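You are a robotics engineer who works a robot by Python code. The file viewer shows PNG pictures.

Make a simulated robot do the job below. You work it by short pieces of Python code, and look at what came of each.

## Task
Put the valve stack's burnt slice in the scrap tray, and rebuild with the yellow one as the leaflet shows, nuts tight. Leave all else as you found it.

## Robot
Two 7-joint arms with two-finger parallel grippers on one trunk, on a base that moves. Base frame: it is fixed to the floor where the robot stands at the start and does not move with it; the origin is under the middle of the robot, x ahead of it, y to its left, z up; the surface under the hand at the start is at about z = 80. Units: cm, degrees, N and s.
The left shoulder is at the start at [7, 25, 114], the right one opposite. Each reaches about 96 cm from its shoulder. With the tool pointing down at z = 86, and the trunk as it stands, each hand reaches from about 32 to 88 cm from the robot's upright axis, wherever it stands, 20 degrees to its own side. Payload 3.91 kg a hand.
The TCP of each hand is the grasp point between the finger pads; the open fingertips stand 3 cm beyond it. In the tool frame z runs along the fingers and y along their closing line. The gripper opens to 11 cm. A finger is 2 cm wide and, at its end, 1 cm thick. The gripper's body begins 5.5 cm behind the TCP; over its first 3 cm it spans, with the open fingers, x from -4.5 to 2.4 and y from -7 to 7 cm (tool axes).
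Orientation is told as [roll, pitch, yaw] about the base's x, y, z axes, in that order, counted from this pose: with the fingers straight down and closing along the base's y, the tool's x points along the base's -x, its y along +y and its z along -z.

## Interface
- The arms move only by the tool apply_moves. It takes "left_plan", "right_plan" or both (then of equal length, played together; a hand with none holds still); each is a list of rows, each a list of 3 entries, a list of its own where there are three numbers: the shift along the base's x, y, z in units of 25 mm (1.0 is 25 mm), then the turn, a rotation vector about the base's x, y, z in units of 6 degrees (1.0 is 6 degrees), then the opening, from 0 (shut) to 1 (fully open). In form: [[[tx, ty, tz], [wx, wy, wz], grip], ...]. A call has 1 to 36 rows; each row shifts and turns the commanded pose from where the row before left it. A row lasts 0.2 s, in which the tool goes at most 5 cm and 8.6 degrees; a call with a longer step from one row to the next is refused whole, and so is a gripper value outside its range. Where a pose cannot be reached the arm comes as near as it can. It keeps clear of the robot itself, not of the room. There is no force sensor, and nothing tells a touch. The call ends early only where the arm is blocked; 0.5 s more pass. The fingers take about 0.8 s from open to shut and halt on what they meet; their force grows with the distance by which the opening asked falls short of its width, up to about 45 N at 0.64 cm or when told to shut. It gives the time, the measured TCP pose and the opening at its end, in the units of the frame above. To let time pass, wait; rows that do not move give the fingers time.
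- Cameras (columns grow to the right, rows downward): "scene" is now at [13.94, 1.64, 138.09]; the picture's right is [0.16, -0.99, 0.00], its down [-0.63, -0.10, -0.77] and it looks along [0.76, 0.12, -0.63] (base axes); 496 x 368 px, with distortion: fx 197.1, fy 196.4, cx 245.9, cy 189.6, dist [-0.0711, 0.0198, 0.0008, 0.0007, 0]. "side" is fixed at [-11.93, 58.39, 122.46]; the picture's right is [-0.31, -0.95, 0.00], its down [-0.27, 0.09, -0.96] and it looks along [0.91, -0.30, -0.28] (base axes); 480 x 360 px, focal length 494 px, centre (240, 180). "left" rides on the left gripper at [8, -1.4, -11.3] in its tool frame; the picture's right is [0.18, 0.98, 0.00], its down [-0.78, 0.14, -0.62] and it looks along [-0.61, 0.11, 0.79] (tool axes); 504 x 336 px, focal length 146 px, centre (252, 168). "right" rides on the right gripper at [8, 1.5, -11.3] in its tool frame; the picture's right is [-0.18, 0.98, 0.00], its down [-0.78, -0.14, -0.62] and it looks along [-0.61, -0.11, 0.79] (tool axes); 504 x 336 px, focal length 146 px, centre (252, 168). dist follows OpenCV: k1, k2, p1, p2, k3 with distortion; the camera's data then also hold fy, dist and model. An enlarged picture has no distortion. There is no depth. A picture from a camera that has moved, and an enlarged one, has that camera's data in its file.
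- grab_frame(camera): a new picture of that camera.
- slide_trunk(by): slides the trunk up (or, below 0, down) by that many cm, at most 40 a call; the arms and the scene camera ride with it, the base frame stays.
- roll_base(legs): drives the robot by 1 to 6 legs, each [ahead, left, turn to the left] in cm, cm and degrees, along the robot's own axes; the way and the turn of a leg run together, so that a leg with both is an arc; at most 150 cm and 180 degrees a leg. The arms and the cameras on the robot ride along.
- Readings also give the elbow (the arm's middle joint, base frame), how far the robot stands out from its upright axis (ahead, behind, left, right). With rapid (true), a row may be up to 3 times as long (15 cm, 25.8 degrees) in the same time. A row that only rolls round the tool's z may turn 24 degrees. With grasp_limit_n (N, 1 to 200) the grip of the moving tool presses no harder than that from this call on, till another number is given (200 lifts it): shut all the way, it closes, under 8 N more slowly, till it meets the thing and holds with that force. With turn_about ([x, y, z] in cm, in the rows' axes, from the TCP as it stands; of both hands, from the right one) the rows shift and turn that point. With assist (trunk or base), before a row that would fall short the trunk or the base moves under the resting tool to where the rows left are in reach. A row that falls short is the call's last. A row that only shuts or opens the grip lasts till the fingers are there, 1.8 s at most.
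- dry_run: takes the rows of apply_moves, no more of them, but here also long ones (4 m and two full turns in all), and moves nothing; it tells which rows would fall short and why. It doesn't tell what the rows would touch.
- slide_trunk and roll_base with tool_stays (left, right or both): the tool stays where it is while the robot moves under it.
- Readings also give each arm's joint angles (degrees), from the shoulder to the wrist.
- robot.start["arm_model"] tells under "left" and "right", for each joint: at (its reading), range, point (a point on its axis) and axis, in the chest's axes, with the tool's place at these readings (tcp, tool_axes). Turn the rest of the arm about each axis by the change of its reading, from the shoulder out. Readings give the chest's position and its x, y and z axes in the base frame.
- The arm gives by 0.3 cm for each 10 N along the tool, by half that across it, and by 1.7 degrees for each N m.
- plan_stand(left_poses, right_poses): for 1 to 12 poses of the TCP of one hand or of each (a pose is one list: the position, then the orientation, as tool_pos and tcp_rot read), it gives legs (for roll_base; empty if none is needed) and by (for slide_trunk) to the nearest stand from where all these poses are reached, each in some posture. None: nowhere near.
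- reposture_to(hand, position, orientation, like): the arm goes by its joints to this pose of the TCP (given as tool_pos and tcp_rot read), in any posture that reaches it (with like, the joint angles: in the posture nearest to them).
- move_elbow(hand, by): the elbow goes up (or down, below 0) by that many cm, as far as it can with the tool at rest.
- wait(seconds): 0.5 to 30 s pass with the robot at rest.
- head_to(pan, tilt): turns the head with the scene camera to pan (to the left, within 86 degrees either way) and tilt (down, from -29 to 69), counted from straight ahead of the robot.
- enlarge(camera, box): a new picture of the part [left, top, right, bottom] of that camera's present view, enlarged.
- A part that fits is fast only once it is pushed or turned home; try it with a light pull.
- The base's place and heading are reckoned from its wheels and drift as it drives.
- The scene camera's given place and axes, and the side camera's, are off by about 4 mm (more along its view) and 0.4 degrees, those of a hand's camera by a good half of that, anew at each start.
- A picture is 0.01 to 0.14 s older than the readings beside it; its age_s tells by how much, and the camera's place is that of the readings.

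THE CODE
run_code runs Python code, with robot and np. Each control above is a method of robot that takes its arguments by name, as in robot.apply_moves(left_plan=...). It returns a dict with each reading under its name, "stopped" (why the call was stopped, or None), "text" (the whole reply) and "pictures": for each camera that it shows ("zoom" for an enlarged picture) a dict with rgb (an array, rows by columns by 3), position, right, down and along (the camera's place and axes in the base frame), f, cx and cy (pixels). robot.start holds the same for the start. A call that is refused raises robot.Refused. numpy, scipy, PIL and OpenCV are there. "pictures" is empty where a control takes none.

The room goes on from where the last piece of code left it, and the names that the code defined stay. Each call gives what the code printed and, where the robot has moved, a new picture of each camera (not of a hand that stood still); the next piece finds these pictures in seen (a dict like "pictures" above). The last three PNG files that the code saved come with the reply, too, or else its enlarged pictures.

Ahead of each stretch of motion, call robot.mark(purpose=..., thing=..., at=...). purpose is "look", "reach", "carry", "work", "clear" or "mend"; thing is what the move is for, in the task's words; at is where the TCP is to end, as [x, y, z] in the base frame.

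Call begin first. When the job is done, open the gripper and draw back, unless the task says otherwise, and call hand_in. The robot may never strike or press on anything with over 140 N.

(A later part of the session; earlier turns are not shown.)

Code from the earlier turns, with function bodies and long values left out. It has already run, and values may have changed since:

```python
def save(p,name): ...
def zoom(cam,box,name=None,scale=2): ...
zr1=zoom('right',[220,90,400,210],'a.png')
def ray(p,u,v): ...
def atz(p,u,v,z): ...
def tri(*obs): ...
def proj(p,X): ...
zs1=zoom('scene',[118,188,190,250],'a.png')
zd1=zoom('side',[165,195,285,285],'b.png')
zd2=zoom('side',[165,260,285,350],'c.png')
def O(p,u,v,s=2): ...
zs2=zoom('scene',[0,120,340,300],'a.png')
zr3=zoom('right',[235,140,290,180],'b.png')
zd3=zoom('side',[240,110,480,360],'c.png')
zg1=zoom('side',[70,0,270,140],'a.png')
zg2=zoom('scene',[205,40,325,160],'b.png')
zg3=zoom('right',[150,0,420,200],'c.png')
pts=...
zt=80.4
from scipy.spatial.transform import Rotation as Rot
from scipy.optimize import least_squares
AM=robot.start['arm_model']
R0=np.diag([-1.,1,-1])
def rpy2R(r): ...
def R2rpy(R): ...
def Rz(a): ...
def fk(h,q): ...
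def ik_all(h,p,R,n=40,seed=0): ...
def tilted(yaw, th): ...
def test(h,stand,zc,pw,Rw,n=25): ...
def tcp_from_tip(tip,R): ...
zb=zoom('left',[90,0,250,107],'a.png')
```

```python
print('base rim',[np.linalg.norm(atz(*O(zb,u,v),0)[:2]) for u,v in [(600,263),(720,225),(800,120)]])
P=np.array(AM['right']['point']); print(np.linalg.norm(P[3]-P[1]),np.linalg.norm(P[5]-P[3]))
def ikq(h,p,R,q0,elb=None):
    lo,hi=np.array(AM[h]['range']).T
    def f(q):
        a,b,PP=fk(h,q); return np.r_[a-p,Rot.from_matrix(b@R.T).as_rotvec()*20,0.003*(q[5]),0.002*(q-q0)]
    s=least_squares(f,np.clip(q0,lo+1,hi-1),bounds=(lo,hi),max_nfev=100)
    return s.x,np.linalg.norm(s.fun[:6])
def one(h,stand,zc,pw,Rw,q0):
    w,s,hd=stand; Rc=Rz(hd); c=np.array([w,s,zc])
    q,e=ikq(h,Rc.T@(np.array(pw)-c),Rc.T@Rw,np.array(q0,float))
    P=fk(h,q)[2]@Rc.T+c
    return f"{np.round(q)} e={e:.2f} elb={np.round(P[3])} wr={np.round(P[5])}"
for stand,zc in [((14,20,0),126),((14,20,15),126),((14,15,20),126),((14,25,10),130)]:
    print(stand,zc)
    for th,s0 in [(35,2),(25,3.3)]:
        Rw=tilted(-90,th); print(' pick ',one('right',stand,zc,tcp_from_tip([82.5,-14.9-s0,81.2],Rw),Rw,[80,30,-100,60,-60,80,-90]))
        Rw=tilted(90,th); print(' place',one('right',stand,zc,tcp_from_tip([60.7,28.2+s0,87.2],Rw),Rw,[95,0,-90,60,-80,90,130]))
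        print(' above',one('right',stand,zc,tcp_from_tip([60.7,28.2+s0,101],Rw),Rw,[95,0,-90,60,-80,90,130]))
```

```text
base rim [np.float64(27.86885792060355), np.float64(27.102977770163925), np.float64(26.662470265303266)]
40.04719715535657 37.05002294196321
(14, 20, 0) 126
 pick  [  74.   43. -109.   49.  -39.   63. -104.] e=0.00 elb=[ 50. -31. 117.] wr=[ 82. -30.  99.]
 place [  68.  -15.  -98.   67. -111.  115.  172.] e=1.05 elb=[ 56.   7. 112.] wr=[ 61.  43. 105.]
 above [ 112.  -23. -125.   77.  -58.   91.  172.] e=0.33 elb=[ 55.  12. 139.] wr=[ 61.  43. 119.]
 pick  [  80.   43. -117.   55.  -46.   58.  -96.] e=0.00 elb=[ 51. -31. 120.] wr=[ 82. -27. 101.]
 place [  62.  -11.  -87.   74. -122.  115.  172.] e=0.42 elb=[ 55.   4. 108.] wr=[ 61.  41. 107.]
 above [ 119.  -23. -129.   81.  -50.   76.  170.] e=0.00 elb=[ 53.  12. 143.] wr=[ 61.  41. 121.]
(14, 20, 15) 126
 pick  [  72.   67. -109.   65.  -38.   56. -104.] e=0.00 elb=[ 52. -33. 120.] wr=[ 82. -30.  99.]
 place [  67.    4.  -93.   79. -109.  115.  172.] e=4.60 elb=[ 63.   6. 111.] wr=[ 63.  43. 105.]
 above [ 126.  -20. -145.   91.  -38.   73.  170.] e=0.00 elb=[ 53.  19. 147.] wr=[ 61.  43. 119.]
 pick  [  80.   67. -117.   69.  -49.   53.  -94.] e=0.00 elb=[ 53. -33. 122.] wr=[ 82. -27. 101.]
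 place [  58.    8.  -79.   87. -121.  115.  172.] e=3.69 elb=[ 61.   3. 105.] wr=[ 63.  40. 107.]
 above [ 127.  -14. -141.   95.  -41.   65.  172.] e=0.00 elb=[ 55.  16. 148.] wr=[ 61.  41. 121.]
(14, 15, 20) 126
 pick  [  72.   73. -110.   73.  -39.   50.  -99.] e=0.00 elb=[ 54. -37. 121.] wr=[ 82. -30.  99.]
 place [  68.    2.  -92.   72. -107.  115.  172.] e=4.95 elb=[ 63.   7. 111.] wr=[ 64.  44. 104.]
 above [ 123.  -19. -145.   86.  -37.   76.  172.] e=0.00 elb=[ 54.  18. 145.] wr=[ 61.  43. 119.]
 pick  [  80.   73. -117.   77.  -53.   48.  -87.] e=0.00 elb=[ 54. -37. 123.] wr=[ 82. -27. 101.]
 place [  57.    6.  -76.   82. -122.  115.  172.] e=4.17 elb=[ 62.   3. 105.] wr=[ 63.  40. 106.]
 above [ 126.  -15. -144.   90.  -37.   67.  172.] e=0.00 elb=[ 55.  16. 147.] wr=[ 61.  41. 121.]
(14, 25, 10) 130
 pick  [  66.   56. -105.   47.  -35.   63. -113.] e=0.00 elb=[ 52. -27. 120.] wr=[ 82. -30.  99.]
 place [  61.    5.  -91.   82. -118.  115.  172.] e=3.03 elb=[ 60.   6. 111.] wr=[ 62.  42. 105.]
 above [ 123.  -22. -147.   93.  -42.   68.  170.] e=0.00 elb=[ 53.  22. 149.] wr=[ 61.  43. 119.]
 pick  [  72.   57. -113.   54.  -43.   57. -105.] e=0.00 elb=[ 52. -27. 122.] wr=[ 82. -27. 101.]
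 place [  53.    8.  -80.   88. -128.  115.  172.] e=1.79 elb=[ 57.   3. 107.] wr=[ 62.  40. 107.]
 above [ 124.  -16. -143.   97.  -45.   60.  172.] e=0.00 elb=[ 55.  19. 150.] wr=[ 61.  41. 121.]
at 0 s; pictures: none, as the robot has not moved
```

```python
def ikq(h,p,R,q0,ez=None):
    lo,hi=np.array(AM[h]['range']).T
    def f(q):
        a,b,PP=fk(h,q); return np.r_[a-p,Rot.from_matrix(b@R.T).as_rotvec()*20,0.0005*(q-q0),0 if ez is None else 0.02*(PP[3][2]-ez)]
    s=least_squares(f,np.clip(q0,lo+1,hi-1),bounds=(lo,hi),max_nfev=100)
    return s.x,np.linalg.norm(s.fun[:6])
def one(h,stand,zc,pw,Rw,q0,ez=None):
    w,s,hd=stand; Rc=Rz(hd); c=np.array([w,s,zc])
    q,e=ikq(h,Rc.T@(np.array(pw)-c),Rc.T@Rw,np.array(q0,float),None if ez is None else ez-zc)
    P=fk(h,q)[2]@Rc.T+c
    return f"{np.round(q)} e={e:.2f} elb={np.round(P[3])} wr={np.round(P[5])}"
for stand,zc in [((17,-8,-15),118),((17,-12,-10),118),((17,-15,0),118),((17,-10,-20),122),((17,-18,-10),122)]:
    print(stand,zc)
    Rw=tilted(-90,40); 
    for q0 in ([90,0,-100,50,80,-80,-100],[90,20,-100,50,-80,80,100]):
        print(' pick ',one('left',stand,zc,tcp_from_tip([82.5,-16,81.2],Rw),Rw,q0,122))
    Rw=tilted(90,40); q0=[70,70,-100,100,100,-40,120]
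    print(' place',one('left',stand,zc,tcp_from_tip([60.7,29.2,87.2],Rw),Rw,q0,120))
    print(' above',one('left',stand,zc,tcp_from_tip([60.7,29.2,101],Rw),Rw,q0,125))
    print(' park ',one('left',stand,zc,tcp_from_tip([60,50,81.2],Rw),Rw,q0,118))
    Rw=tilted(0,0);print(' nut  ',one('left',stand,zc,tcp_from_tip([60.7,24.8,96.7],Rw),Rw,q0,130))
```

```text
(17, -8, -15) 118
 pick  [  94.  -12. -147.   49.  118.  -89.  -26.] e=0.00 elb=[ 65.  -5. 119.] wr=[ 82. -30.  98.]
 pick  [  94.  -12. -147.   49.  -62.   89.  154.] e=0.00 elb=[ 65.  -5. 119.] wr=[ 82. -30.  98.]
 place [  78.  109. -105.  115.  127.  -57.   89.] e=0.00 elb=[ 29.  54. 120.] wr=[ 61.  43. 104.]
 above [ 66. 116. -76. 119. 136. -69.  98.] e=0.00 elb=[ 26.  53. 125.] wr=[ 61.  43. 118.]
 park  [  85.  107. -119.   80.  139.  -74.   58.] e=0.00 elb=[ 30.  54. 118.] wr=[60. 64. 98.]
 nut   [ 18. 108. -27. 136.  97. -72.  53.] e=0.00 elb=[ 38.  52. 130.] wr=[ 61.  25. 119.]
(17, -12, -10) 118
 pick  [  94.  -14. -147.   50.  117.  -87.  -27.] e=0.00 elb=[ 64.  -6. 119.] wr=[ 82. -30.  98.]
 pick  [  94.  -14. -147.   50.  -63.   87.  153.] e=0.00 elb=[ 64.  -6. 119.] wr=[ 82. -30.  98.]
 place [ 72. 103. -98. 109. 130. -60.  85.] e=0.00 elb=[ 28.  51. 120.] wr=[ 61.  43. 104.]
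 above [ 59. 110. -68. 113. 137. -72.  94.] e=0.00 elb=[ 25.  51. 125.] wr=[ 61.  43. 118.]
 park  [  77.   97. -114.   71.  143.  -77.   53.] e=0.00 elb=[ 32.  51. 118.] wr=[60. 64. 98.]
 nut   [  8. 108. -17. 131.  98. -72.  46.] e=0.00 elb=[ 35.  49. 130.] wr=[ 61.  25. 119.]
(17, -15, 0) 118
 pick  [  89.  -23. -145.   39.  112.  -90.  -34.] e=0.01 elb=[ 60.  -7. 116.] wr=[ 82. -30.  98.]
 pick  [  89.  -23. -145.   39.  -68.   90.  146.] e=0.01 elb=[ 60.  -7. 116.] wr=[ 82. -30.  98.]
 place [ 124.   87. -147.  101.  131.  -64.   85.] e=0.00 elb=[ 27.  50. 119.] wr=[ 61.  43. 104.]
 above [  7. 100. -16. 105. 138. -73.  92.] e=0.00 elb=[ 25.  49. 125.] wr=[ 61.  43. 118.]
 park  [  94.   80. -133.   61.  148.  -80.   50.] e=0.00 elb=[ 32.  49. 117.] wr=[60. 64. 98.]
 nut   [ 141.   73. -147.  124.   97.  -77.   43.] e=0.00 elb=[ 33.  48. 127.] wr=[ 61.  25. 119.]
(17, -10, -20) 122
 pick  [  92.   -3. -145.   57.  113.  -85.  -20.] e=0.00 elb=[ 68.  -6. 122.] wr=[ 82. -30.  98.]
 pick  [  92.   -3. -145.   57.  -67.   85.  160.] e=0.00 elb=[ 68.  -6. 122.] wr=[ 82. -30.  98.]
 place [  93.  118. -121.  111.  123.  -61.   85.] e=0.00 elb=[ 28.  51. 120.] wr=[ 61.  43. 104.]
 above [ 81. 123. -93. 117. 130. -72.  94.] e=0.00 elb=[ 25.  50. 125.] wr=[ 61.  43. 118.]
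 park  [ 101.  113. -134.   72.  135.  -77.   53.] e=0.00 elb=[ 32.  51. 118.] wr=[60. 64. 98.]
 nut   [ 54. 110. -69. 137.  89. -72.  49.] e=0.00 elb=[ 36.  50. 130.] wr=[ 61.  25. 119.]
(17, -18, -10) 122
 pick  [  92.   -6. -144.   58.  108.  -84.  -24.] e=0.00 elb=[ 66.  -7. 122.] wr=[ 82. -30.  98.]
 pick  [  92.   -6. -144.   58.  -72.   84.  156.] e=0.00 elb=[ 66.  -7. 122.] wr=[ 83. -30.  98.]
 place [  97.  103. -123.   98.  128.  -67.   78.] e=0.00 elb=[ 27.  45. 120.] wr=[ 61.  43. 104.]
 above [ 75. 108. -87. 104. 133. -78.  87.] e=0.00 elb=[ 24.  45. 125.] wr=[ 61.  43. 118.]
 park  [ 38.  87. -87.  51. 154. -82.  40.] e=0.00 elb=[ 37.  44. 119.] wr=[60. 64. 98.]
 nut   [ 33. 104. -48. 126.  92. -72.  37.] e=0.00 elb=[ 31.  44. 130.] wr=[ 61.  25. 119.]
at 0 s; pictures: none, as the robot has not moved
```

```python
for stand,zc in [((12,2,0),124),((13,0,0),122)]:
    print(stand,zc)
    Rw=tilted(-90,-20); print(' R pick ',one('right',stand,zc,tcp_from_tip([82.5,-11.4,81.2],Rw),Rw,[80,30,-110,60,-60,80,-70],124))
    Rw=tilted(90,-20); print(' R hand ',one('right',stand,zc,tcp_from_tip([62,20,112],Rw),Rw,[100,20,-90,60,-80,90,130],132))
    Rw=tilted(90,40); q0=[70,70,-100,100,100,-40,120]
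    print(' place',one('left',stand,zc,tcp_from_tip([60.7,29.2,87.2],Rw),Rw,q0,124))
    print(' above',one('left',stand,zc,tcp_from_tip([60.7,29.2,101],Rw),Rw,q0,128))
    print(' park ',one('left',stand,zc,tcp_from_tip([60,50,81.2],Rw),Rw,q0,122))
    Rw=tilted(118,40);print(' tray ',one('left',stand,zc,tcp_from_tip([83,19,82],Rw),Rw,q0,122))
    Rw=tilted(0,0);print(' nut  ',one('left',stand,zc,tcp_from_tip([60.7,24.8,96.7],Rw),Rw,q0,132))
    print(' nutL ',one('left',stand,zc,tcp_from_tip([60.7,31.6,96.7],Rw),Rw,q0,132))
    print(' nutpark',one('left',stand,zc,tcp_from_tip([50,42,81],Rw),Rw,q0,125))
import inspect
for n in ['apply_moves','roll_base','dry_run','mark','slide_trunk']:
    try: print(n,inspect.signature(getattr(robot,n)))
    except Exception as e: print(n,e)
```

```text
(12, 2, 0) 124
 R pick  [  92.   -0. -142.   55.  -68.   66.  -41.] e=0.00 elb=[ 59. -22. 124.] wr=[ 82.  -4. 102.]
 R hand  [ 113.    3. -103.   91.  -64.   59.  172.] e=0.02 elb=[ 56. -23. 139.] wr=[ 62.  12. 133.]
 place [  92.   67. -125.  106.  129.  -40.   99.] e=0.00 elb=[ 36.  63. 124.] wr=[ 61.  43. 104.]
 above [ 110.   72. -123.  114.  128.  -53.  112.] e=0.00 elb=[ 32.  64. 128.] wr=[ 61.  43. 118.]
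 park  [  84.   73. -125.   80.  145.  -58.   65.] e=0.00 elb=[ 31.  65. 122.] wr=[60. 64. 98.]
 tray  [  88.   35. -128.   76.  147.  -20.  116.] e=0.00 elb=[ 52.  48. 122.] wr=[76. 31. 99.]
 nut   [ 108.   49. -122.  119.   92.  -69.   67.] e=0.00 elb=[ 45.  56. 132.] wr=[ 61.  25. 119.]
 nutL  [ 113.   57. -127.  119.   93.  -69.   57.] e=0.00 elb=[ 40.  60. 132.] wr=[ 61.  32. 119.]
 nutpark [ 100.   74. -140.  122.   68.  -55.   54.] e=0.00 elb=[ 31.  65. 125.] wr=[ 50.  42. 103.]
(13, 0, 0) 122
 R pick  [  95.   -1. -142.   58.  -67.   66.  -39.] e=0.00 elb=[ 60. -23. 124.] wr=[ 82.  -4. 102.]
 R hand  [ 116.    0. -103.   89.  -60.   59.  172.] e=0.01 elb=[ 56. -23. 139.] wr=[ 62.  12. 133.]
 place [ 101.   69. -132.  108.  132.  -41.   96.] e=0.00 elb=[ 35.  62. 124.] wr=[ 61.  43. 104.]
 above [ 123.   74. -135.  114.  132.  -55.  109.] e=0.00 elb=[ 31.  63. 128.] wr=[ 61.  43. 118.]
 park  [  94.   75. -135.   81.  148.  -59.   63.] e=0.00 elb=[ 31.  63. 122.] wr=[60. 64. 98.]
 tray  [  91.   38. -130.   80.  148.  -20.  115.] e=0.00 elb=[ 52.  48. 122.] wr=[76. 31. 99.]
 nut   [ 114.   52. -125.  122.   95.  -69.   64.] e=0.00 elb=[ 44.  55. 132.] wr=[ 61.  25. 119.]
 nutL  [ 120.   60. -133.  121.   95.  -69.   54.] e=0.00 elb=[ 39.  59. 132.] wr=[ 61.  32. 119.]
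 nutpark [ 110.   79. -147.  124.   70.  -57.   49.] e=0.00 elb=[ 28.  64. 123.] wr=[ 50.  42. 103.]
apply_moves (**given)
roll_base (**given)
dry_run (**given)
mark (**given)
slide_trunk (**given)
at 0 s; pictures: none, as the robot has not moved
```

```python
def show(r):
    for k in ['stopped','time_s','left_tool_pos','left_tcp_rot','left_opening','left_joint angles','left_elbow','right_tool_pos','right_tcp_rot','right_opening','right_joint angles','right_elbow','robot x, y, heading','chest position']:
        if k in r: print(k,r[k])
robot.mark(purpose='reach',thing='valve stack',at=[34.3,60.2,127.6])
r=robot.roll_base(legs=[[11.7,3.2,12.4]]); print(r['text'])
r=robot.slide_trunk(by=10); show(r); last=r
```

```text
time_s: 1.7
left_tool_pos: [34.64, 60.06, 117.5]
left_tcp_rot: [0.0, 0.1, 12.1]
left_opening: 10.99
left_joint angles: [30.8, 120.0, -11.3, 118.7, 123.4, -95.9, 19.4]
left_elbow: [-2.34, 62.62, 132.11]
right_tool_pos: [66.59, 21.55, 118.61]
right_tcp_rot: [-0.3, 0.2, 12.0]
right_opening: 10.98
right_joint angles: [104.7, 6.5, -73.9, 75.9, -79.4, 110.4, -106.6]
right_elbow: [61.62, -12.93, 124.52]
trunk travel left (down, up): [-57.5, 36.5]
robot x, y, heading: [11.08, 4.31, 11.9]
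stands out: [62.7, 29.0, 68.4, 35.0]
chest position: [11.69, 4.86, 113.95]
chest axes: [[0.9782, 0.2076, -0.0039], [-0.2076, 0.9782, -0.0025], [0.0033, 0.0033, 1.0]]
head pan, tilt: [9.2, 39.2]
stopped None
time_s 3.5
left_tool_pos [34.46, 59.85, 127.73]
left_tcp_rot [0.0, 0.0, 12.0]
left_opening 10.99
left_joint angles [30.7, 120.0, -11.2, 118.7, 123.4, -95.9, 19.5]
left_elbow [-2.39, 62.73, 141.68]
right_tool_pos [66.64, 21.45, 128.58]
right_tcp_rot [-0.2, 0.1, 12.0]
right_opening 10.98
right_joint angles [104.7, 6.4, -74.0, 75.9, -79.4, 110.3, -106.6]
right_elbow [61.44, -13.14, 134.45]
robot x, y, heading [11.07, 4.3, 11.9]
chest position [11.64, 4.78, 123.91]
at 3 s; pictures: scene, right, left, side
```

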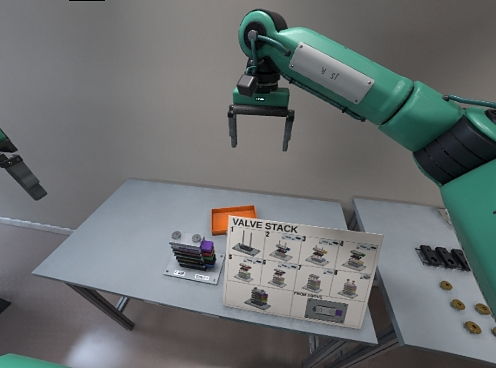

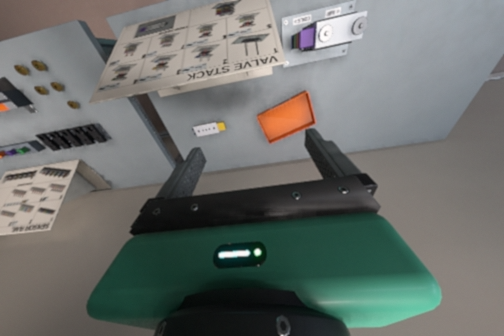

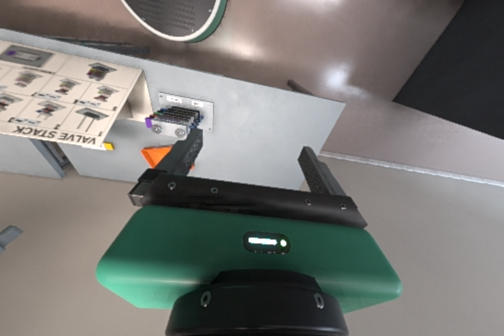

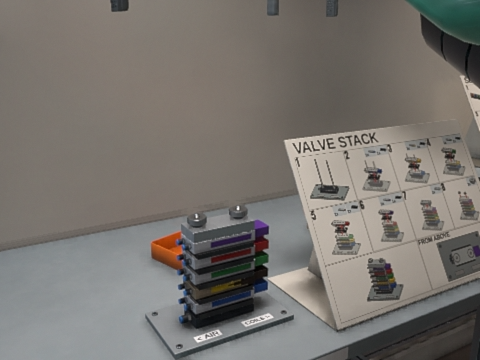

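```python
print({k:v for k,v in seen['side'].items() if k!='rgb'})
a1=zoom('scene',[155,222,237,283],'a.png')
a2=zoom('right',[278,0,380,68],'b.png')
a3=zoom('left',[135,88,219,144],'c.png')
```

```text
{'position': array([-11.93,  58.39, 122.46]), 'right': array([-0.31, -0.95,  0.  ]), 'down': array([-0.27,  0.09, -0.96]), 'along': array([ 0.91, -0.3 , -0.28]), 'f': 494.5, 'cx': 240.0, 'cy': 180.0, 'age_s': 0.037}
at 3 s; pictures: a.png, b.png, c.png
```

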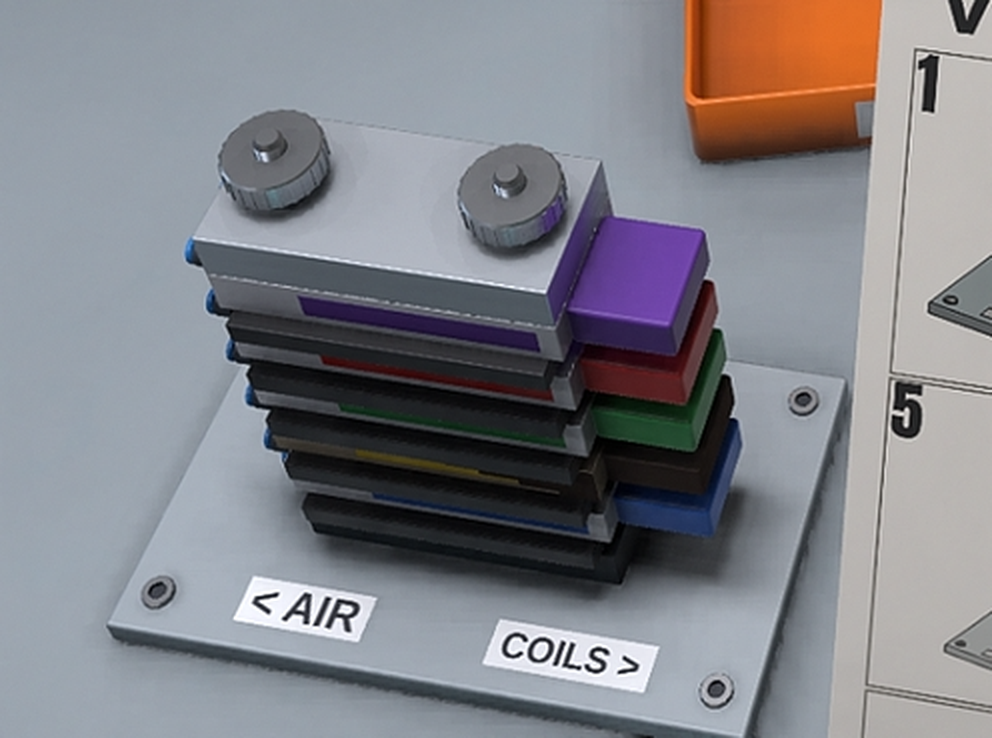

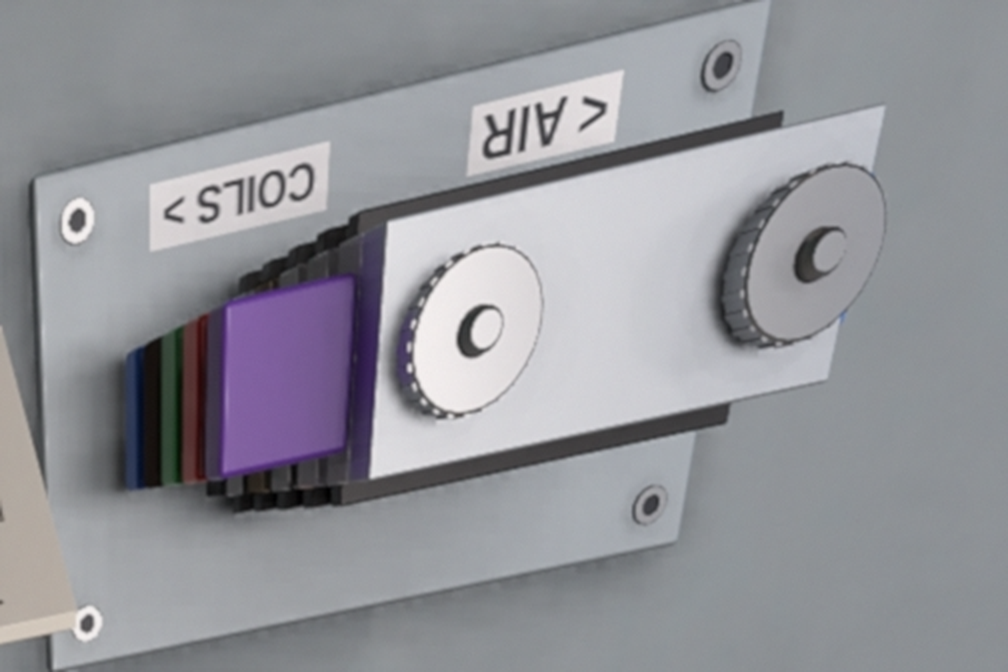

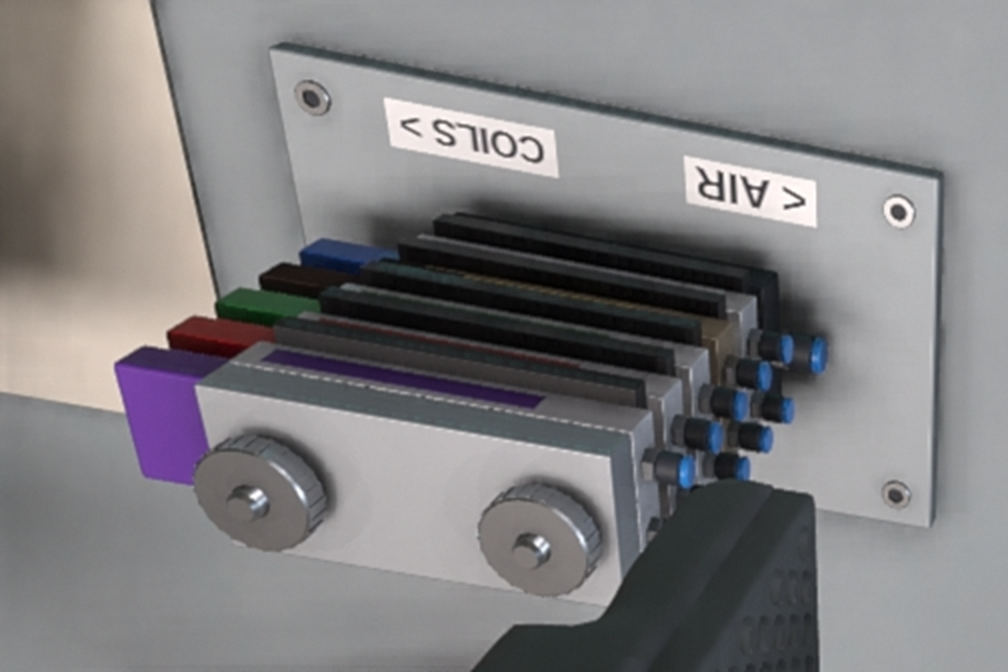

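```python
a4=zoom('right',[245,85,335,145],'a.png')
a5=zoom('right',[180,108,240,148],'b.png')
a6=zoom('scene',[195,190,275,250],'c.png')
```

```text
at 3 s; pictures: a.png, b.png, c.png
```

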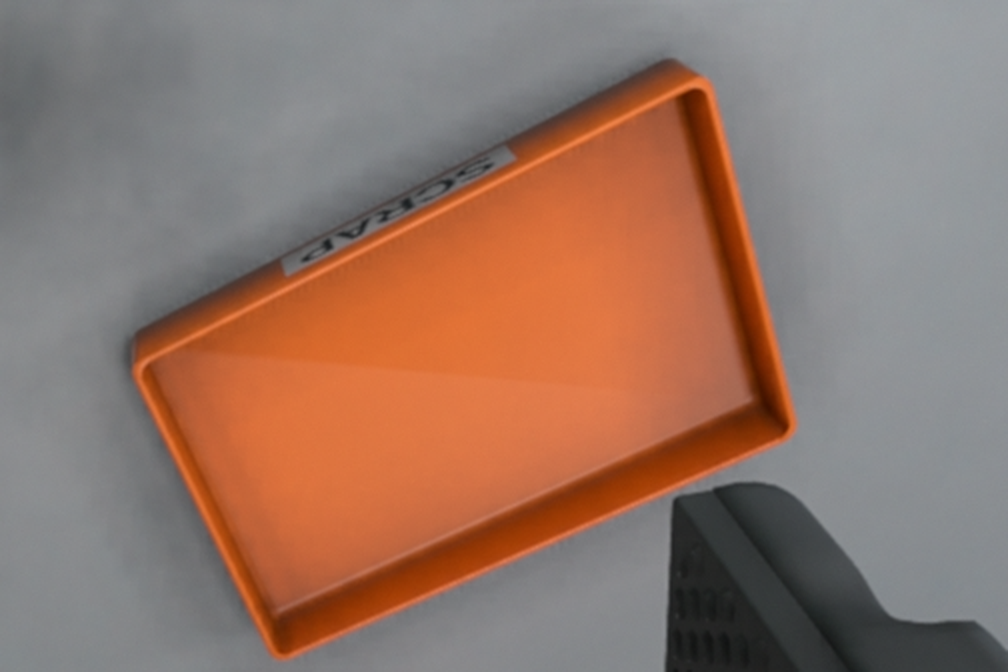

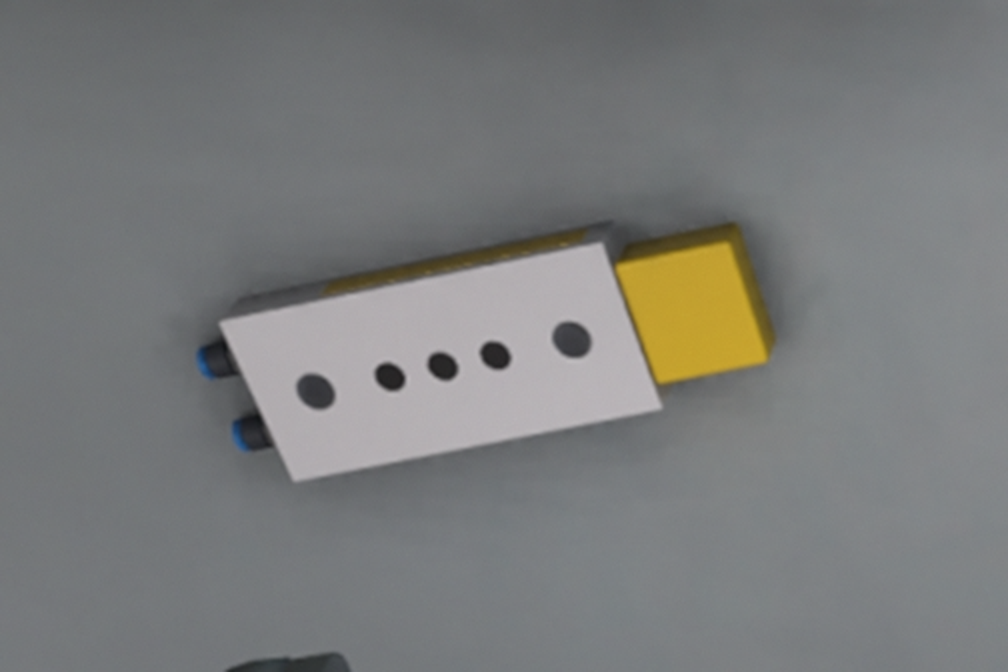

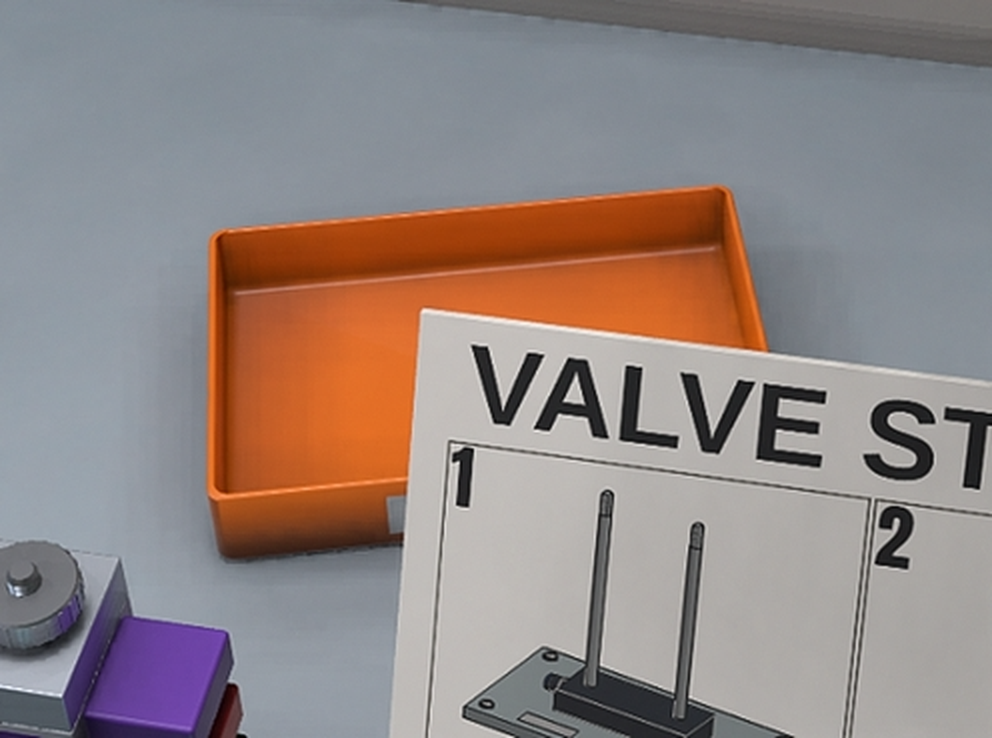

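```python
pts={
'rodL':[O(a2,829,249),O(a3,529,550),O(a1,266,138)],
'rodR':[O(a2,487,326),O(a3,244,505),O(a1,508,175)],
'plateFL':[O(a2,886,104),O(a3,611,455),O(a1,191,238)],
'plateFR':[O(a2,386,221),O(a3,194,384),O(a1,548,294)],
'plateBR':[O(a2,370,479),O(a1,601,159)],
'screwFL':[O(a2,722,65),O(a3,899,211),O(a1,157,591)],
'screwFR':[O(a2,77,220),O(a3,312,98),O(a1,716,689)],
'screwBR':[O(a2,87,623),O(a1,803,399)],
'screwBL':[O(a2,650,504),O(a3,896,494)],
'trayFL':[O(a4,713,79),O(a6,209,501)],
'trayBL':[O(a4,797,434),O(a6,210,233)],
'trayBR':[O(a4,279,663),O(a6,730,184)],
'leafTL':[O(a6,421,308),(seen['right'],284,58)],
}
for k,v in pts.items(): print(k,*tri(*v),'| hands',tri(*v[:2])[0])
print('trayFR',atz(*O(a4,132,366),83.6))
for n,(u,v) in dict(c1=(219,321),c2=(602,241),c3=(662,408),c4=(294,482),h1=(316,391),h2=(572,339)).items(): print('yellow',n,atz(*O(a5,u,v),81.8))
```

```text
rodL [52.96 43.8  97.84] [0.11, 0.1, 0.1] | hands [53.01 43.76 97.78]
rodR [54.37 37.1  97.75] [0.07, 0.05, 0.08] | hands [54.42 37.06 97.75]
plateFL [50.54 44.9  96.02] [0.11, 0.08, 0.13] | hands [50.61 44.85 96.01]
plateFR [52.6  35.05 95.9 ] [0.07, 0.07, 0.13] | hands [52.66 35.   95.92]
plateBR [56.95 36.08 95.68] [0.07, 0.07] | hands [56.95 36.08 95.68]
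screwFL [47.19 48.07 80.89] [0.13, 0.1, 0.17] | hands [47.27 48.01 80.9 ]
screwFR [50.76 30.74 80.69] [0.1, 0.07, 0.16] | hands [50.84 30.69 80.68]
screwBR [60.37 32.81 80.33] [0.07, 0.07] | hands [60.37 32.81 80.33]
screwBL [56.7  49.94 80.82] [0.12, 0.12] | hands [56.7  49.94 80.82]
trayFL [68.48 41.59 82.1 ] [0.06, 0.06] | hands [68.48 41.59 82.1 ]
trayBL [79.75 47.66 82.39] [0.02, 0.02] | hands [79.75 47.66 82.39]
trayBR [89.57 29.91 82.41] [0.06, 0.06] | hands [89.57 29.91 82.41]
leafTL [ 58.8   27.22 106.93] [0.19, 0.19] | hands [ 58.8   27.22 106.93]
trayFR [77.62 23.56 83.6 ]
yellow c1 [82.92 -2.57 81.8 ]
yellow c2 [80.62  7.12 81.8 ]
yellow c3 [84.88  8.11 81.8 ]
yellow c4 [87.2  -1.59 81.8 ]
yellow h1 [84.69 -0.54 81.8 ]
yellow h2 [83.13  6.07 81.8 ]
at 3 s; pictures: none, as the robot has not moved
```

```python
# pose vector: [tipx,tipy,tipz,yaw,tilt,opening_cm]; tip = point between the fingertips
def poseR(v): return tilted(v[3],v[4])
def poseT(v): return np.array(v[:3])-3*poseR(v)[:,2]
CMD={}
for h in ['left','right']:
    p=np.array(last[h+'_tool_pos']); y=last[h+'_tcp_rot'][2]
    CMD[h]=np.r_[p-[0,0,3],y,0,11.]
def path(v0,wps,vmax=4.0,wmax=8.0,acc=1.6):
    """wps: list of (pose, blend_cm, vmax or None) -> list of poses, one per row"""
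    V=[np.array(v0,float)]+[np.array(w[0],float) for w in wps]
    B=[0]+[w[1] for w in wps]; S=[None]+[w[2] or vmax for w in wps]
    def dist(a,b): return max(np.linalg.norm(poseT(a)-poseT(b)),np.hypot(a[3]-b[3],a[4]-b[4])*4/wmax,1e-6)
    D=[];L=[];cur=V[0]
    for i in range(1,len(V)):
        d=dist(V[i-1],V[i])
        if i<len(V)-1 and B[i]>0:
            d2=dist(V[i],V[i+1]); a=V[i]+(V[i-1]-V[i])*min(B[i]/d,.5); b=V[i]+(V[i+1]-V[i])*min(B[i]/d2,.5)
        else: a=V[i]; b=None
        for t in np.linspace(0,1,60,endpoint=False): D.append(cur+(a-cur)*t); L.append(S[i])
        if b is not None:
            for t in np.linspace(0,1,40,endpoint=False): D.append((1-t)**2*a+2*t*(1-t)*V[i]+t*t*b); L.append(max(S[i],S[i+1]))
            cur=b
        else: cur=a
    D.append(V[-1]);L.append(S[-1]);D=np.array(D);L=np.array(L,float)
    ds=np.array([dist(D[i],D[i+1]) for i in range(len(D)-1)])
    v=L.copy(); v[0]=min(v[0],.5); v[-1]=min(v[-1],.3)
    for i in range(len(ds)): v[i+1]=min(v[i+1],np.sqrt(v[i]**2+2*acc*ds[i]))
    for i in range(len(ds)-1,-1,-1): v[i]=min(v[i],np.sqrt(v[i+1]**2+2*acc*ds[i]))
    T=np.r_[0,np.cumsum(2*ds/(v[1:]+v[:-1]))]; n=max(1,int(np.ceil(T[-1])))
    return [np.array([np.interp(t,T,D[:,k]) for k in range(6)]) for t in np.linspace(0,T[-1],n+1)[1:]]
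def rows_of(v0,seq):
    rows=[];a=np.array(v0,float)
    for b in seq:
        rows.append([((poseT(b)-poseT(a))/2.5).tolist(),(np.degrees(Rot.from_matrix(poseR(b)@poseR(a).T).as_rotvec())/6).tolist(),float(np.clip(b[5]/11,0,1))]); a=b
    return rows
def meas(h,r=None):
    r=r or last; R=rpy2R(r[h+'_tcp_rot']); return np.array(r[h+'_tool_pos'])+3*R[:,2],R
def rep(h):
    t,R=meas(h); e=np.degrees(Rot.from_matrix(R@poseR(CMD[h]).T).as_rotvec())
    print(h,'t',last['time_s'],'tip',t,'err',t-CMD[h][:3],'roterr',e,'open',last[h+'_opening'],'q',last[h+'_joint angles'],'elb',last[h+'_elbow'],'STOP '+str(last['stopped']) if last['stopped'] else '')
def run(left=None,right=None,dry=False,**kw):
    global last
    seqs={h:list(s) for h,s in (('left',left),('right',right)) if s is not None}
    n=max(len(s) for s in seqs.values())
    for h in seqs: seqs[h]+= [seqs[h][-1]]*(n-len(seqs[h]))
    if dry:
        k=int(np.ceil(n/36)); idx=list(range(n-1,-1,-k))[::-1]
        r=robot.dry_run(**{h+'_plan':rows_of(CMD[h],[s[i] for i in idx]) for h,s in seqs.items()}); print(n,'rows;',r['text']); return r
    for i in range(0,n,36):
        r=robot.apply_moves(**{h+'_plan':rows_of(CMD[h],s[i:i+36]) for h,s in seqs.items()},**kw); last=r
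        for h,s in seqs.items(): CMD[h]=np.array(s[min(i+35,n-1)],float)
        if r['stopped']:
            print(r['text']); break
    for h in seqs: rep(h)
    return r
def mark(purpose,thing,v): robot.mark(purpose=purpose,thing=thing,at=[round(float(x),2) for x in poseT(v)])
def P(p,yaw,th,g): return np.r_[np.array(p,float),yaw,th,g]
def mod(v,**k):
    v=np.array(v,float)
    for n,x in k.items():
        if n=='d': v[:3]+=x
        elif n=='dz': v[2]+=x
        elif n=='dyaw': v[3]+=x
        else: v[dict(z=2,yaw=3,th=4,g=5)[n]]=x
    return v
rodL=np.array([52.95,43.75]); rodR=np.array([54.38,37.08])
tgt=P([*rodL,101.5],-168,0,5.0)
seq=path(CMD['left'],[(mod(tgt,z=110,yaw=-150),5,None),(tgt,0,None)])
run(left=seq,dry=True)
ch=np.array(last['chest position']); Rc=Rz(11.9)
for ez in [130,138,145]:
    q,e=ikq('left',Rc.T@(poseT(tgt)-ch),Rc.T@poseR(tgt),np.array([60,90,-60,118,100,-70,-120.]),ez-ch[2]); print(q,e)
```

```text
25 rows; every row is in reach
[ 107.89   61.26 -112.54  119.95   94.29  -79.97 -123.28] 2.6160780506820752e-05
[ 127.05   54.05 -137.11  119.95  101.55  -66.72 -125.2 ] 6.193369729867004e-05
[ 133.84   48.6  -147.    119.95  106.15  -59.52 -127.18] 0.0012667164045620037
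at 3 s; pictures: scene, side
```

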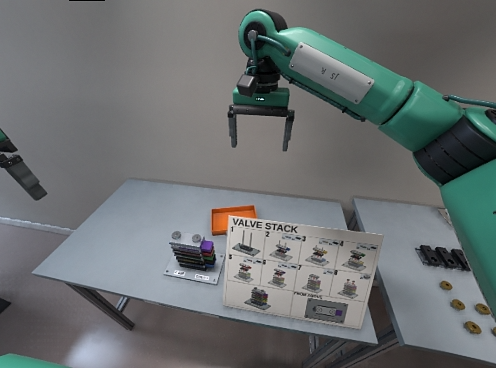

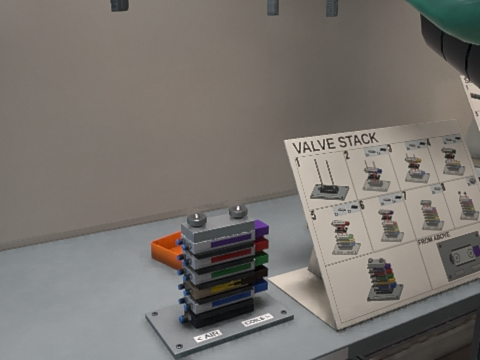

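```python
tgt=P([*rodL,100.5],-198,0,5.0)
mark('reach','left nut',tgt)
seq=path(CMD['left'],[(mod(tgt,z=108,yaw=-165),5,None),(tgt,0,None)],wmax=8.3)
r=run(left=seq)
b1=zoom('left',[192,90,312,170],'a.png')
b2=zoom('side',[150,160,270,250],'b.png')
```

```text
left t 10.3 tip [ 52.88  43.59 100.43] err [-0.07 -0.16 -0.07] roterr [-0.13  0.25  0.3 ] open 4.98 q [-50.4, 128.1, 38.3, 120.7, 102.2, -63.1, -154.6] elb [26.64, 64.7, 138.91]
at 10 s; pictures: scene, left, side, a.png, b.png
```

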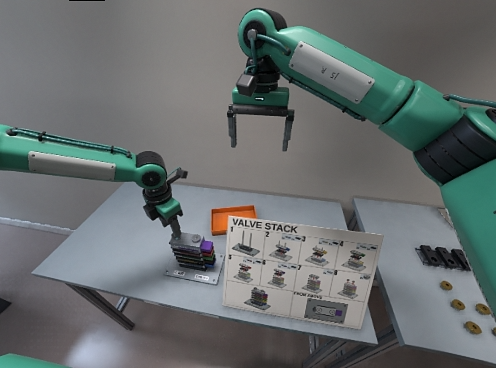

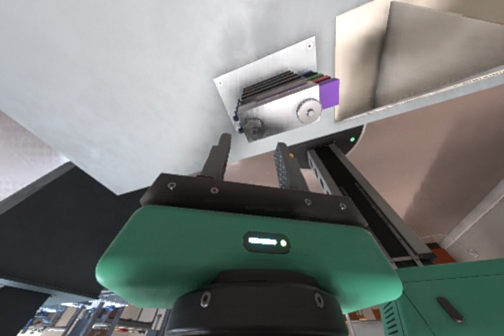

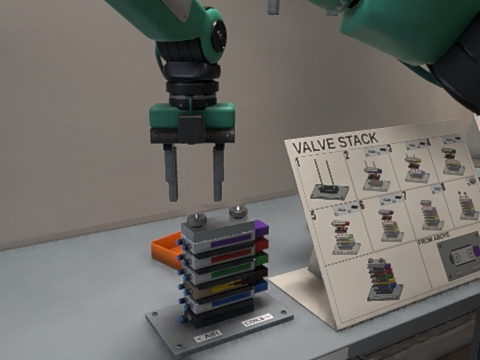

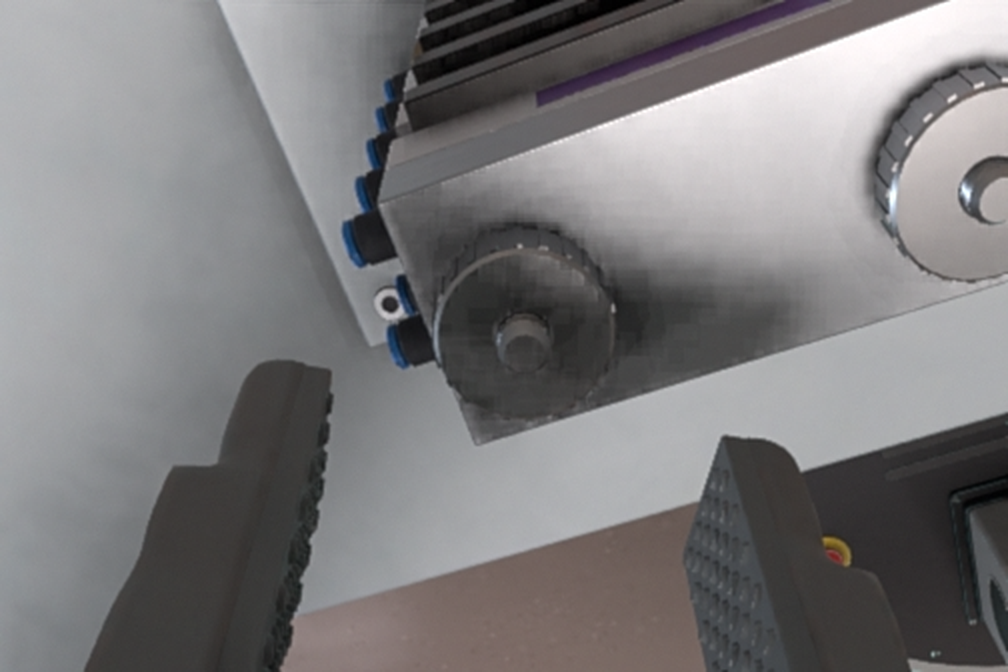

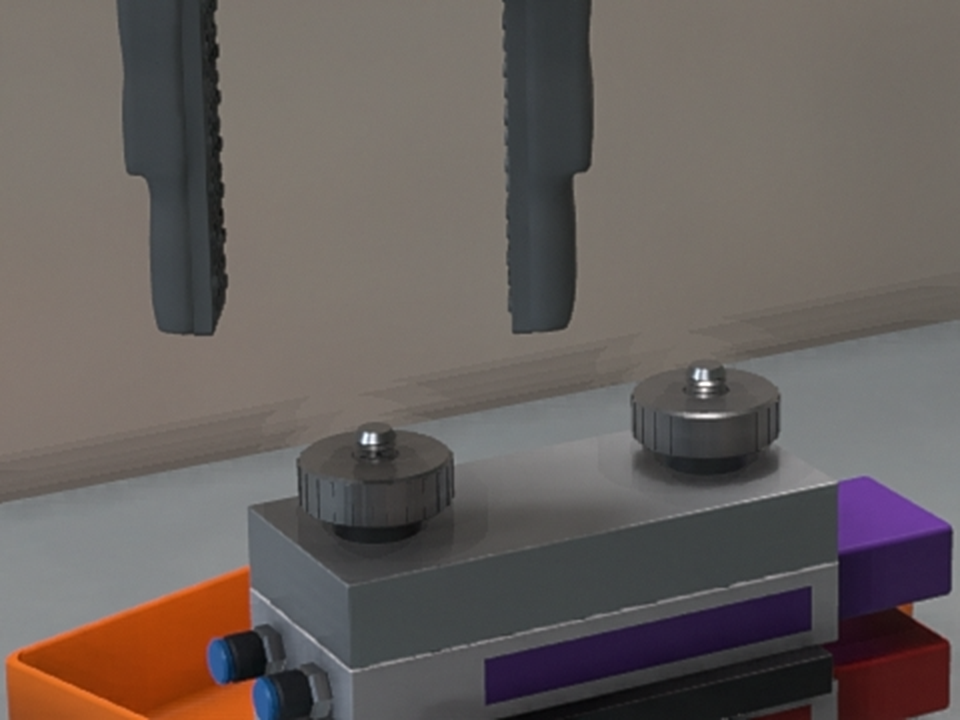

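```python
def pz(p,X,s=2): return (proj(p,X)+.5)*s-.5
t,R=meas('left')
for sx in (1,.8,-.8,-1):
    for sy in (-1,1):
        X=t+R@np.array([sx,sy*2.49,0]); print(sx,sy,pz(b1,X),pz(b2,X))
print('tip centre',pz(b2,t))
print('rodL',tri(O(b1,522,350),O(a3,529,550)),tri(O(b1,522,350),O(a2,829,249)),tri(O(b1,522,350),O(a1,266,138)))
print('rodR',tri(O(b1,1001,200),O(a3,244,505)))
for z in (97.6,97.8,98.0): print(z,atz(*O(b1,522,350),z),atz(*O(b1,1001,200),z),atz(*O(b1,379,204),z-1.85),atz(*O(b1,477,443),z-1.85))
for z in (97.6,97.8,98.0): print(pz(b2,[*rodL,z]))
b3=zoom('left',[232,62,352,142],'a.png')
```

```text
1 -1 [331.03 374.03] [244.04 284.25]
1 1 [714.05 437.57] [522.9  282.77]
0.8 -1 [329.57 388.5 ] [242.81 287.71]
0.8 1 [709.75 451.07] [522.43 286.23]
-0.8 -1 [318.66 496.57] [232.73 316.12]
-0.8 1 [677.56 552.13] [518.58 314.6 ]
-1 -1 [317.39 509.19] [231.44 319.76]
-1 1 [673.79 563.96] [518.09 318.23]
tip centre [379.2  301.01]
rodL (array([53.23, 43.46, 97.28]), [0.09, 0.09]) (array([53.32, 43.47, 98.11]), [0.25, 0.25]) (array([53.14, 43.65, 97.68]), [0.35, 0.35])
rodR (array([54.63, 36.69, 97.42]), [0.18, 0.18])
97.6 [53.33 43.36 97.6 ] [54.65 36.57 97.6 ] [55.14 45.31 95.75] [50.91 44.41 95.75]
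97.8 [53.42 43.35 97.8 ] [54.73 36.64 97.8 ] [55.2  45.28 95.95] [51.02 44.4  95.95]
98.0 [53.51 43.34 98.  ] [54.8  36.71 98.  ] [55.26 45.26 96.15] [51.12 44.38 96.15]
[373.53 451.34]
[373.25 440.81]
[372.97 430.25]
at 10 s; pictures: a.png
```

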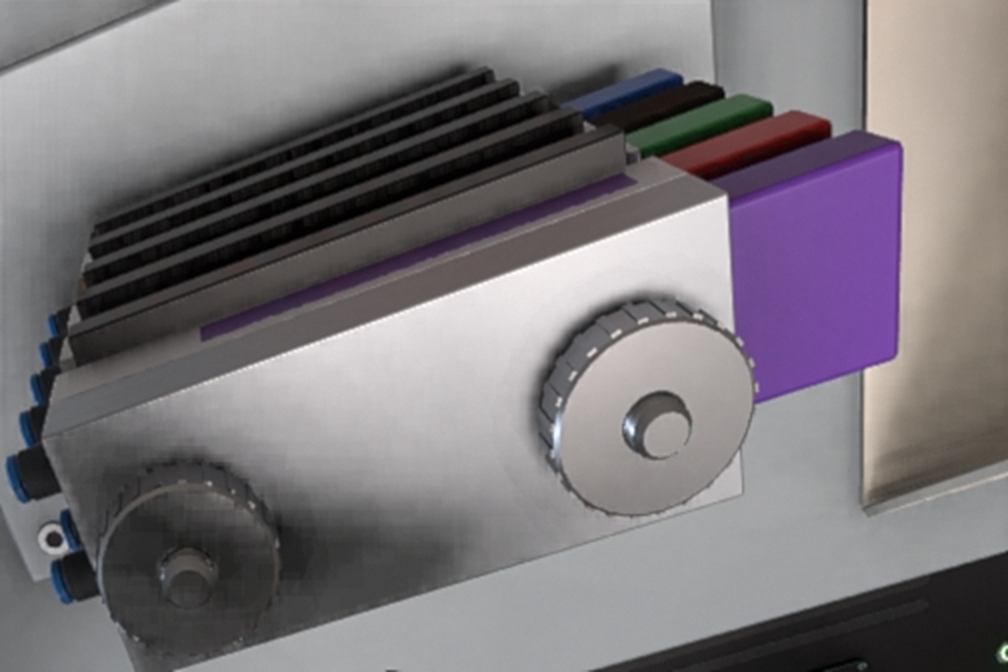

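```python
CAMS=['left','right','scene','side']
def corr(p,e):
    q=dict(p); M=np.array([p['right'],p['down'],p['along']],float).T
    M2=M@Rot.from_rotvec(np.radians(e[3:6])).as_matrix()
    q['position']=np.array(p['position'])+M@e[:3]; q['right'],q['down'],q['along']=M2.T; return q
GN=['cx','cy','zt','yaw','a','h','L','W','tp','H','s1','s2','sw','fx','fo']
G0=np.array([53.9,40.2,96.1,12.2,3.4,1.9,5,2.2,1.5,15.0,7.5,-10,4.9,1.0,0.06])
def feat(g,n):
    d=dict(zip(GN,g)); 
    w,s,z={'rodL':(0,d['a'],d['h']),'rodR':(0,-d['a'],d['h']),
     'FL':(-d['W'],d['L'],0),'FR':(-d['W'],-d['L'],0),'BL':(d['W'],d['L'],0),'BR':(d['W'],-d['L'],0),
     'FLb':(-d['W'],d['L'],-d['tp']),
     'baseFL':(-d['W'],d['L'],-d['H']-.15),'baseFR':(-d['W'],-d['L'],-d['H']-.15),
     'sFL':(-d['sw'],d['s1'],-d['H']),'sFR':(-d['sw'],d['s2'],-d['H']),'sBL':(d['sw'],d['s1'],-d['H']),'sBR':(d['sw'],d['s2'],-d['H'])}[n]
    return np.array([d['cx'],d['cy'],d['zt']])+Rz(d['yaw'])@np.array([w,s,z])
OBS=[]  # (cam, pic, name or finger tuple, u, v)
def add(cam,p,**k):
    for n,(u,v) in k.items(): OBS.append((cam,p,n,u,v))
def addf(cam,p,h,sx,sy,u,v,r=None):
    r=r or last; t,R=meas(h,r); OBS.append((cam,p,(t,R,sx,sy,r[h+'_opening']),u,v))
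add('right',a2,rodL=(829,249),rodR=(487,326),FL=(886,104),FR=(386,221),BR=(370,479),BL=(828,379),sFL=(722,65),sFR=(77,220),sBR=(87,623),sBL=(650,504))
add('left',a3,rodL=(529,550),rodR=(244,505),FL=(611,455),FR=(194,384),sFL=(899,211),sFR=(312,98),sBL=(896,494))
add('scene',a1,rodL=(266,138),rodR=(508,175),FL=(191,238),FR=(548,294),BR=(601,159),sFL=(157,591),sFR=(716,689),sBR=(803,399),FLb=(209,276))
add('side',zd1,rodL=(256,149),rodR=(587,85),FL=(230,304),FR=(717,204),BL=(128,229),FLb=(232,390))
add('side',zd2,baseFL=(252,552),baseFR=(710,408),sFL=(115,686),sFR=(948,413))
add('left',b1,rodL=(522,350),BL=(379,204),FL=(477,443),sFL=(389,304))
add('left',b3,rodR=(665,434),BL=(43,437),BR=(728,195),FR=(744,494))
addf('left',b1,'left',1,-1,330,370);addf('left',b1,'left',1,1,724,436);addf('left',b1,'left',-1,1,684,560)
addf('side',b2,'left',-1,-1,213,333);addf('side',b2,'left',-1,1,513,332)
def bundle(verbose=True):
    global CE,G,PE
    keys=[]
    def key(c,p): return (c,)+tuple(np.round(p['position'],2))
    for c,p,*_ in OBS:
        if c!='side' and key(c,p) not in keys: keys.append(key(c,p))
    nG=len(G0)
    sig=np.r_[[.2]*3,[.22]*3,[.2]*3,[.22]*3,.35,.35,.5,[.35]*3,.7,.5,.8,[.5]*3]
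    def res(x,det=False):
        ce=x[:24].reshape(4,6); g=x[24:24+nG]; pe=x[24+nG:].reshape(-1,6); out=[]
        for c,p,n,u,v in OBS:
            e=ce[CAMS.index(c)]+(pe[keys.index(key(c,p))] if c!='side' else 0)
            if isinstance(n,str): X=feat(g,n)
            else: t,R,sx,sy,o=n; X=t+R@np.array([sx*g[13],sy*(o/2+g[14]),0])
            out+=list((pz(corr(p,e),X)-[u,v])/2.)
        if det: return np.array(out).reshape(-1,2)*2
        return np.r_[out,x[:24]/sig,(g-G0)/np.r_[[3]*13,.1,.05],(pe/np.r_[[.04]*3,[.08]*3]).ravel()]
    s=least_squares(res,np.r_[np.zeros(24),G0,np.zeros(6*len(keys))],loss='soft_l1')
    CE=dict(zip(CAMS,s.x[:24].reshape(4,6))); G=s.x[24:24+nG]
    sd=np.sqrt(np.diag(np.linalg.inv(s.jac.T@s.jac)))[24:24+nG]
    if verbose:
        for c in CAMS: print(c,CE[c])
        print({n:(round(a,2),round(b,2)) for n,a,b in zip(GN,G.tolist(),sd.tolist())})
        d=res(s.x,True); print('rms',d.std(),[(o[0],o[2] if isinstance(o[2],str) else 'f',np.round(e).tolist()) for o,e in zip(OBS,d) if np.abs(e).max()>4])
    print('rods',feat(G,'rodL'),feat(G,'rodR'))
bundle()
```

```text
left [-0.06  0.02 -0.26 -0.34 -0.13 -0.12]
right [-0.15  0.07  0.44  0.09 -0.06  0.04]
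scene [ 0.32 -0.26  0.63 -0.03  0.11 -0.01]
side [-0.26 -0.15  0.12  0.05  0.36  0.11]
{'cx': (54.13, 0.03), 'cy': (40.04, 0.03), 'zt': (96.13, 0.04), 'yaw': (11.54, 0.15), 'a': (3.41, 0.02), 'h': (1.89, 0.03), 'L': (4.99, 0.02), 'W': (2.16, 0.01), 'tp': (1.61, 0.05), 'H': (15.11, 0.08), 's1': (8.82, 0.04), 's2': (-8.81, 0.05), 'sw': (4.8, 0.02), 'fx': (1.0, 0.02), 'fo': (0.11, 0.02)}
rms 1.178975271017403 [('left', 'rodL', [-3.0, 4.0])]
rods [53.45 43.39 98.02] [54.82 36.7  98.02]
at 10 s; pictures: none, as the robot has not moved
```

```python
rodL=feat(G,'rodL')[:2]; rodR=feat(G,'rodR')[:2]
tgt=P([*(rodL+[.04,.1]),96.55],-203,0,4.2)
mark('reach','left nut',tgt)
r=run(left=path(CMD['left'],[(mod(tgt,z=98.8,g=4.6),1,None),(tgt,0,2)]))
c1=zoom('left',[212,115,302,175],'a.png')
c2=zoom('side',[165,185,245,245],'b.png')
```

```text
left t 11.4 tip [53.44 43.43 96.37] err [-0.05 -0.06 -0.18] roterr [-0.04 -0.09 -0.  ] open 4.17 q [-55.5, 130.1, 37.5, 119.4, 98.3, -58.5, -157.7] elb [29.26, 64.37, 137.69]
at 11 s; pictures: scene, left, side, a.png, b.png
```

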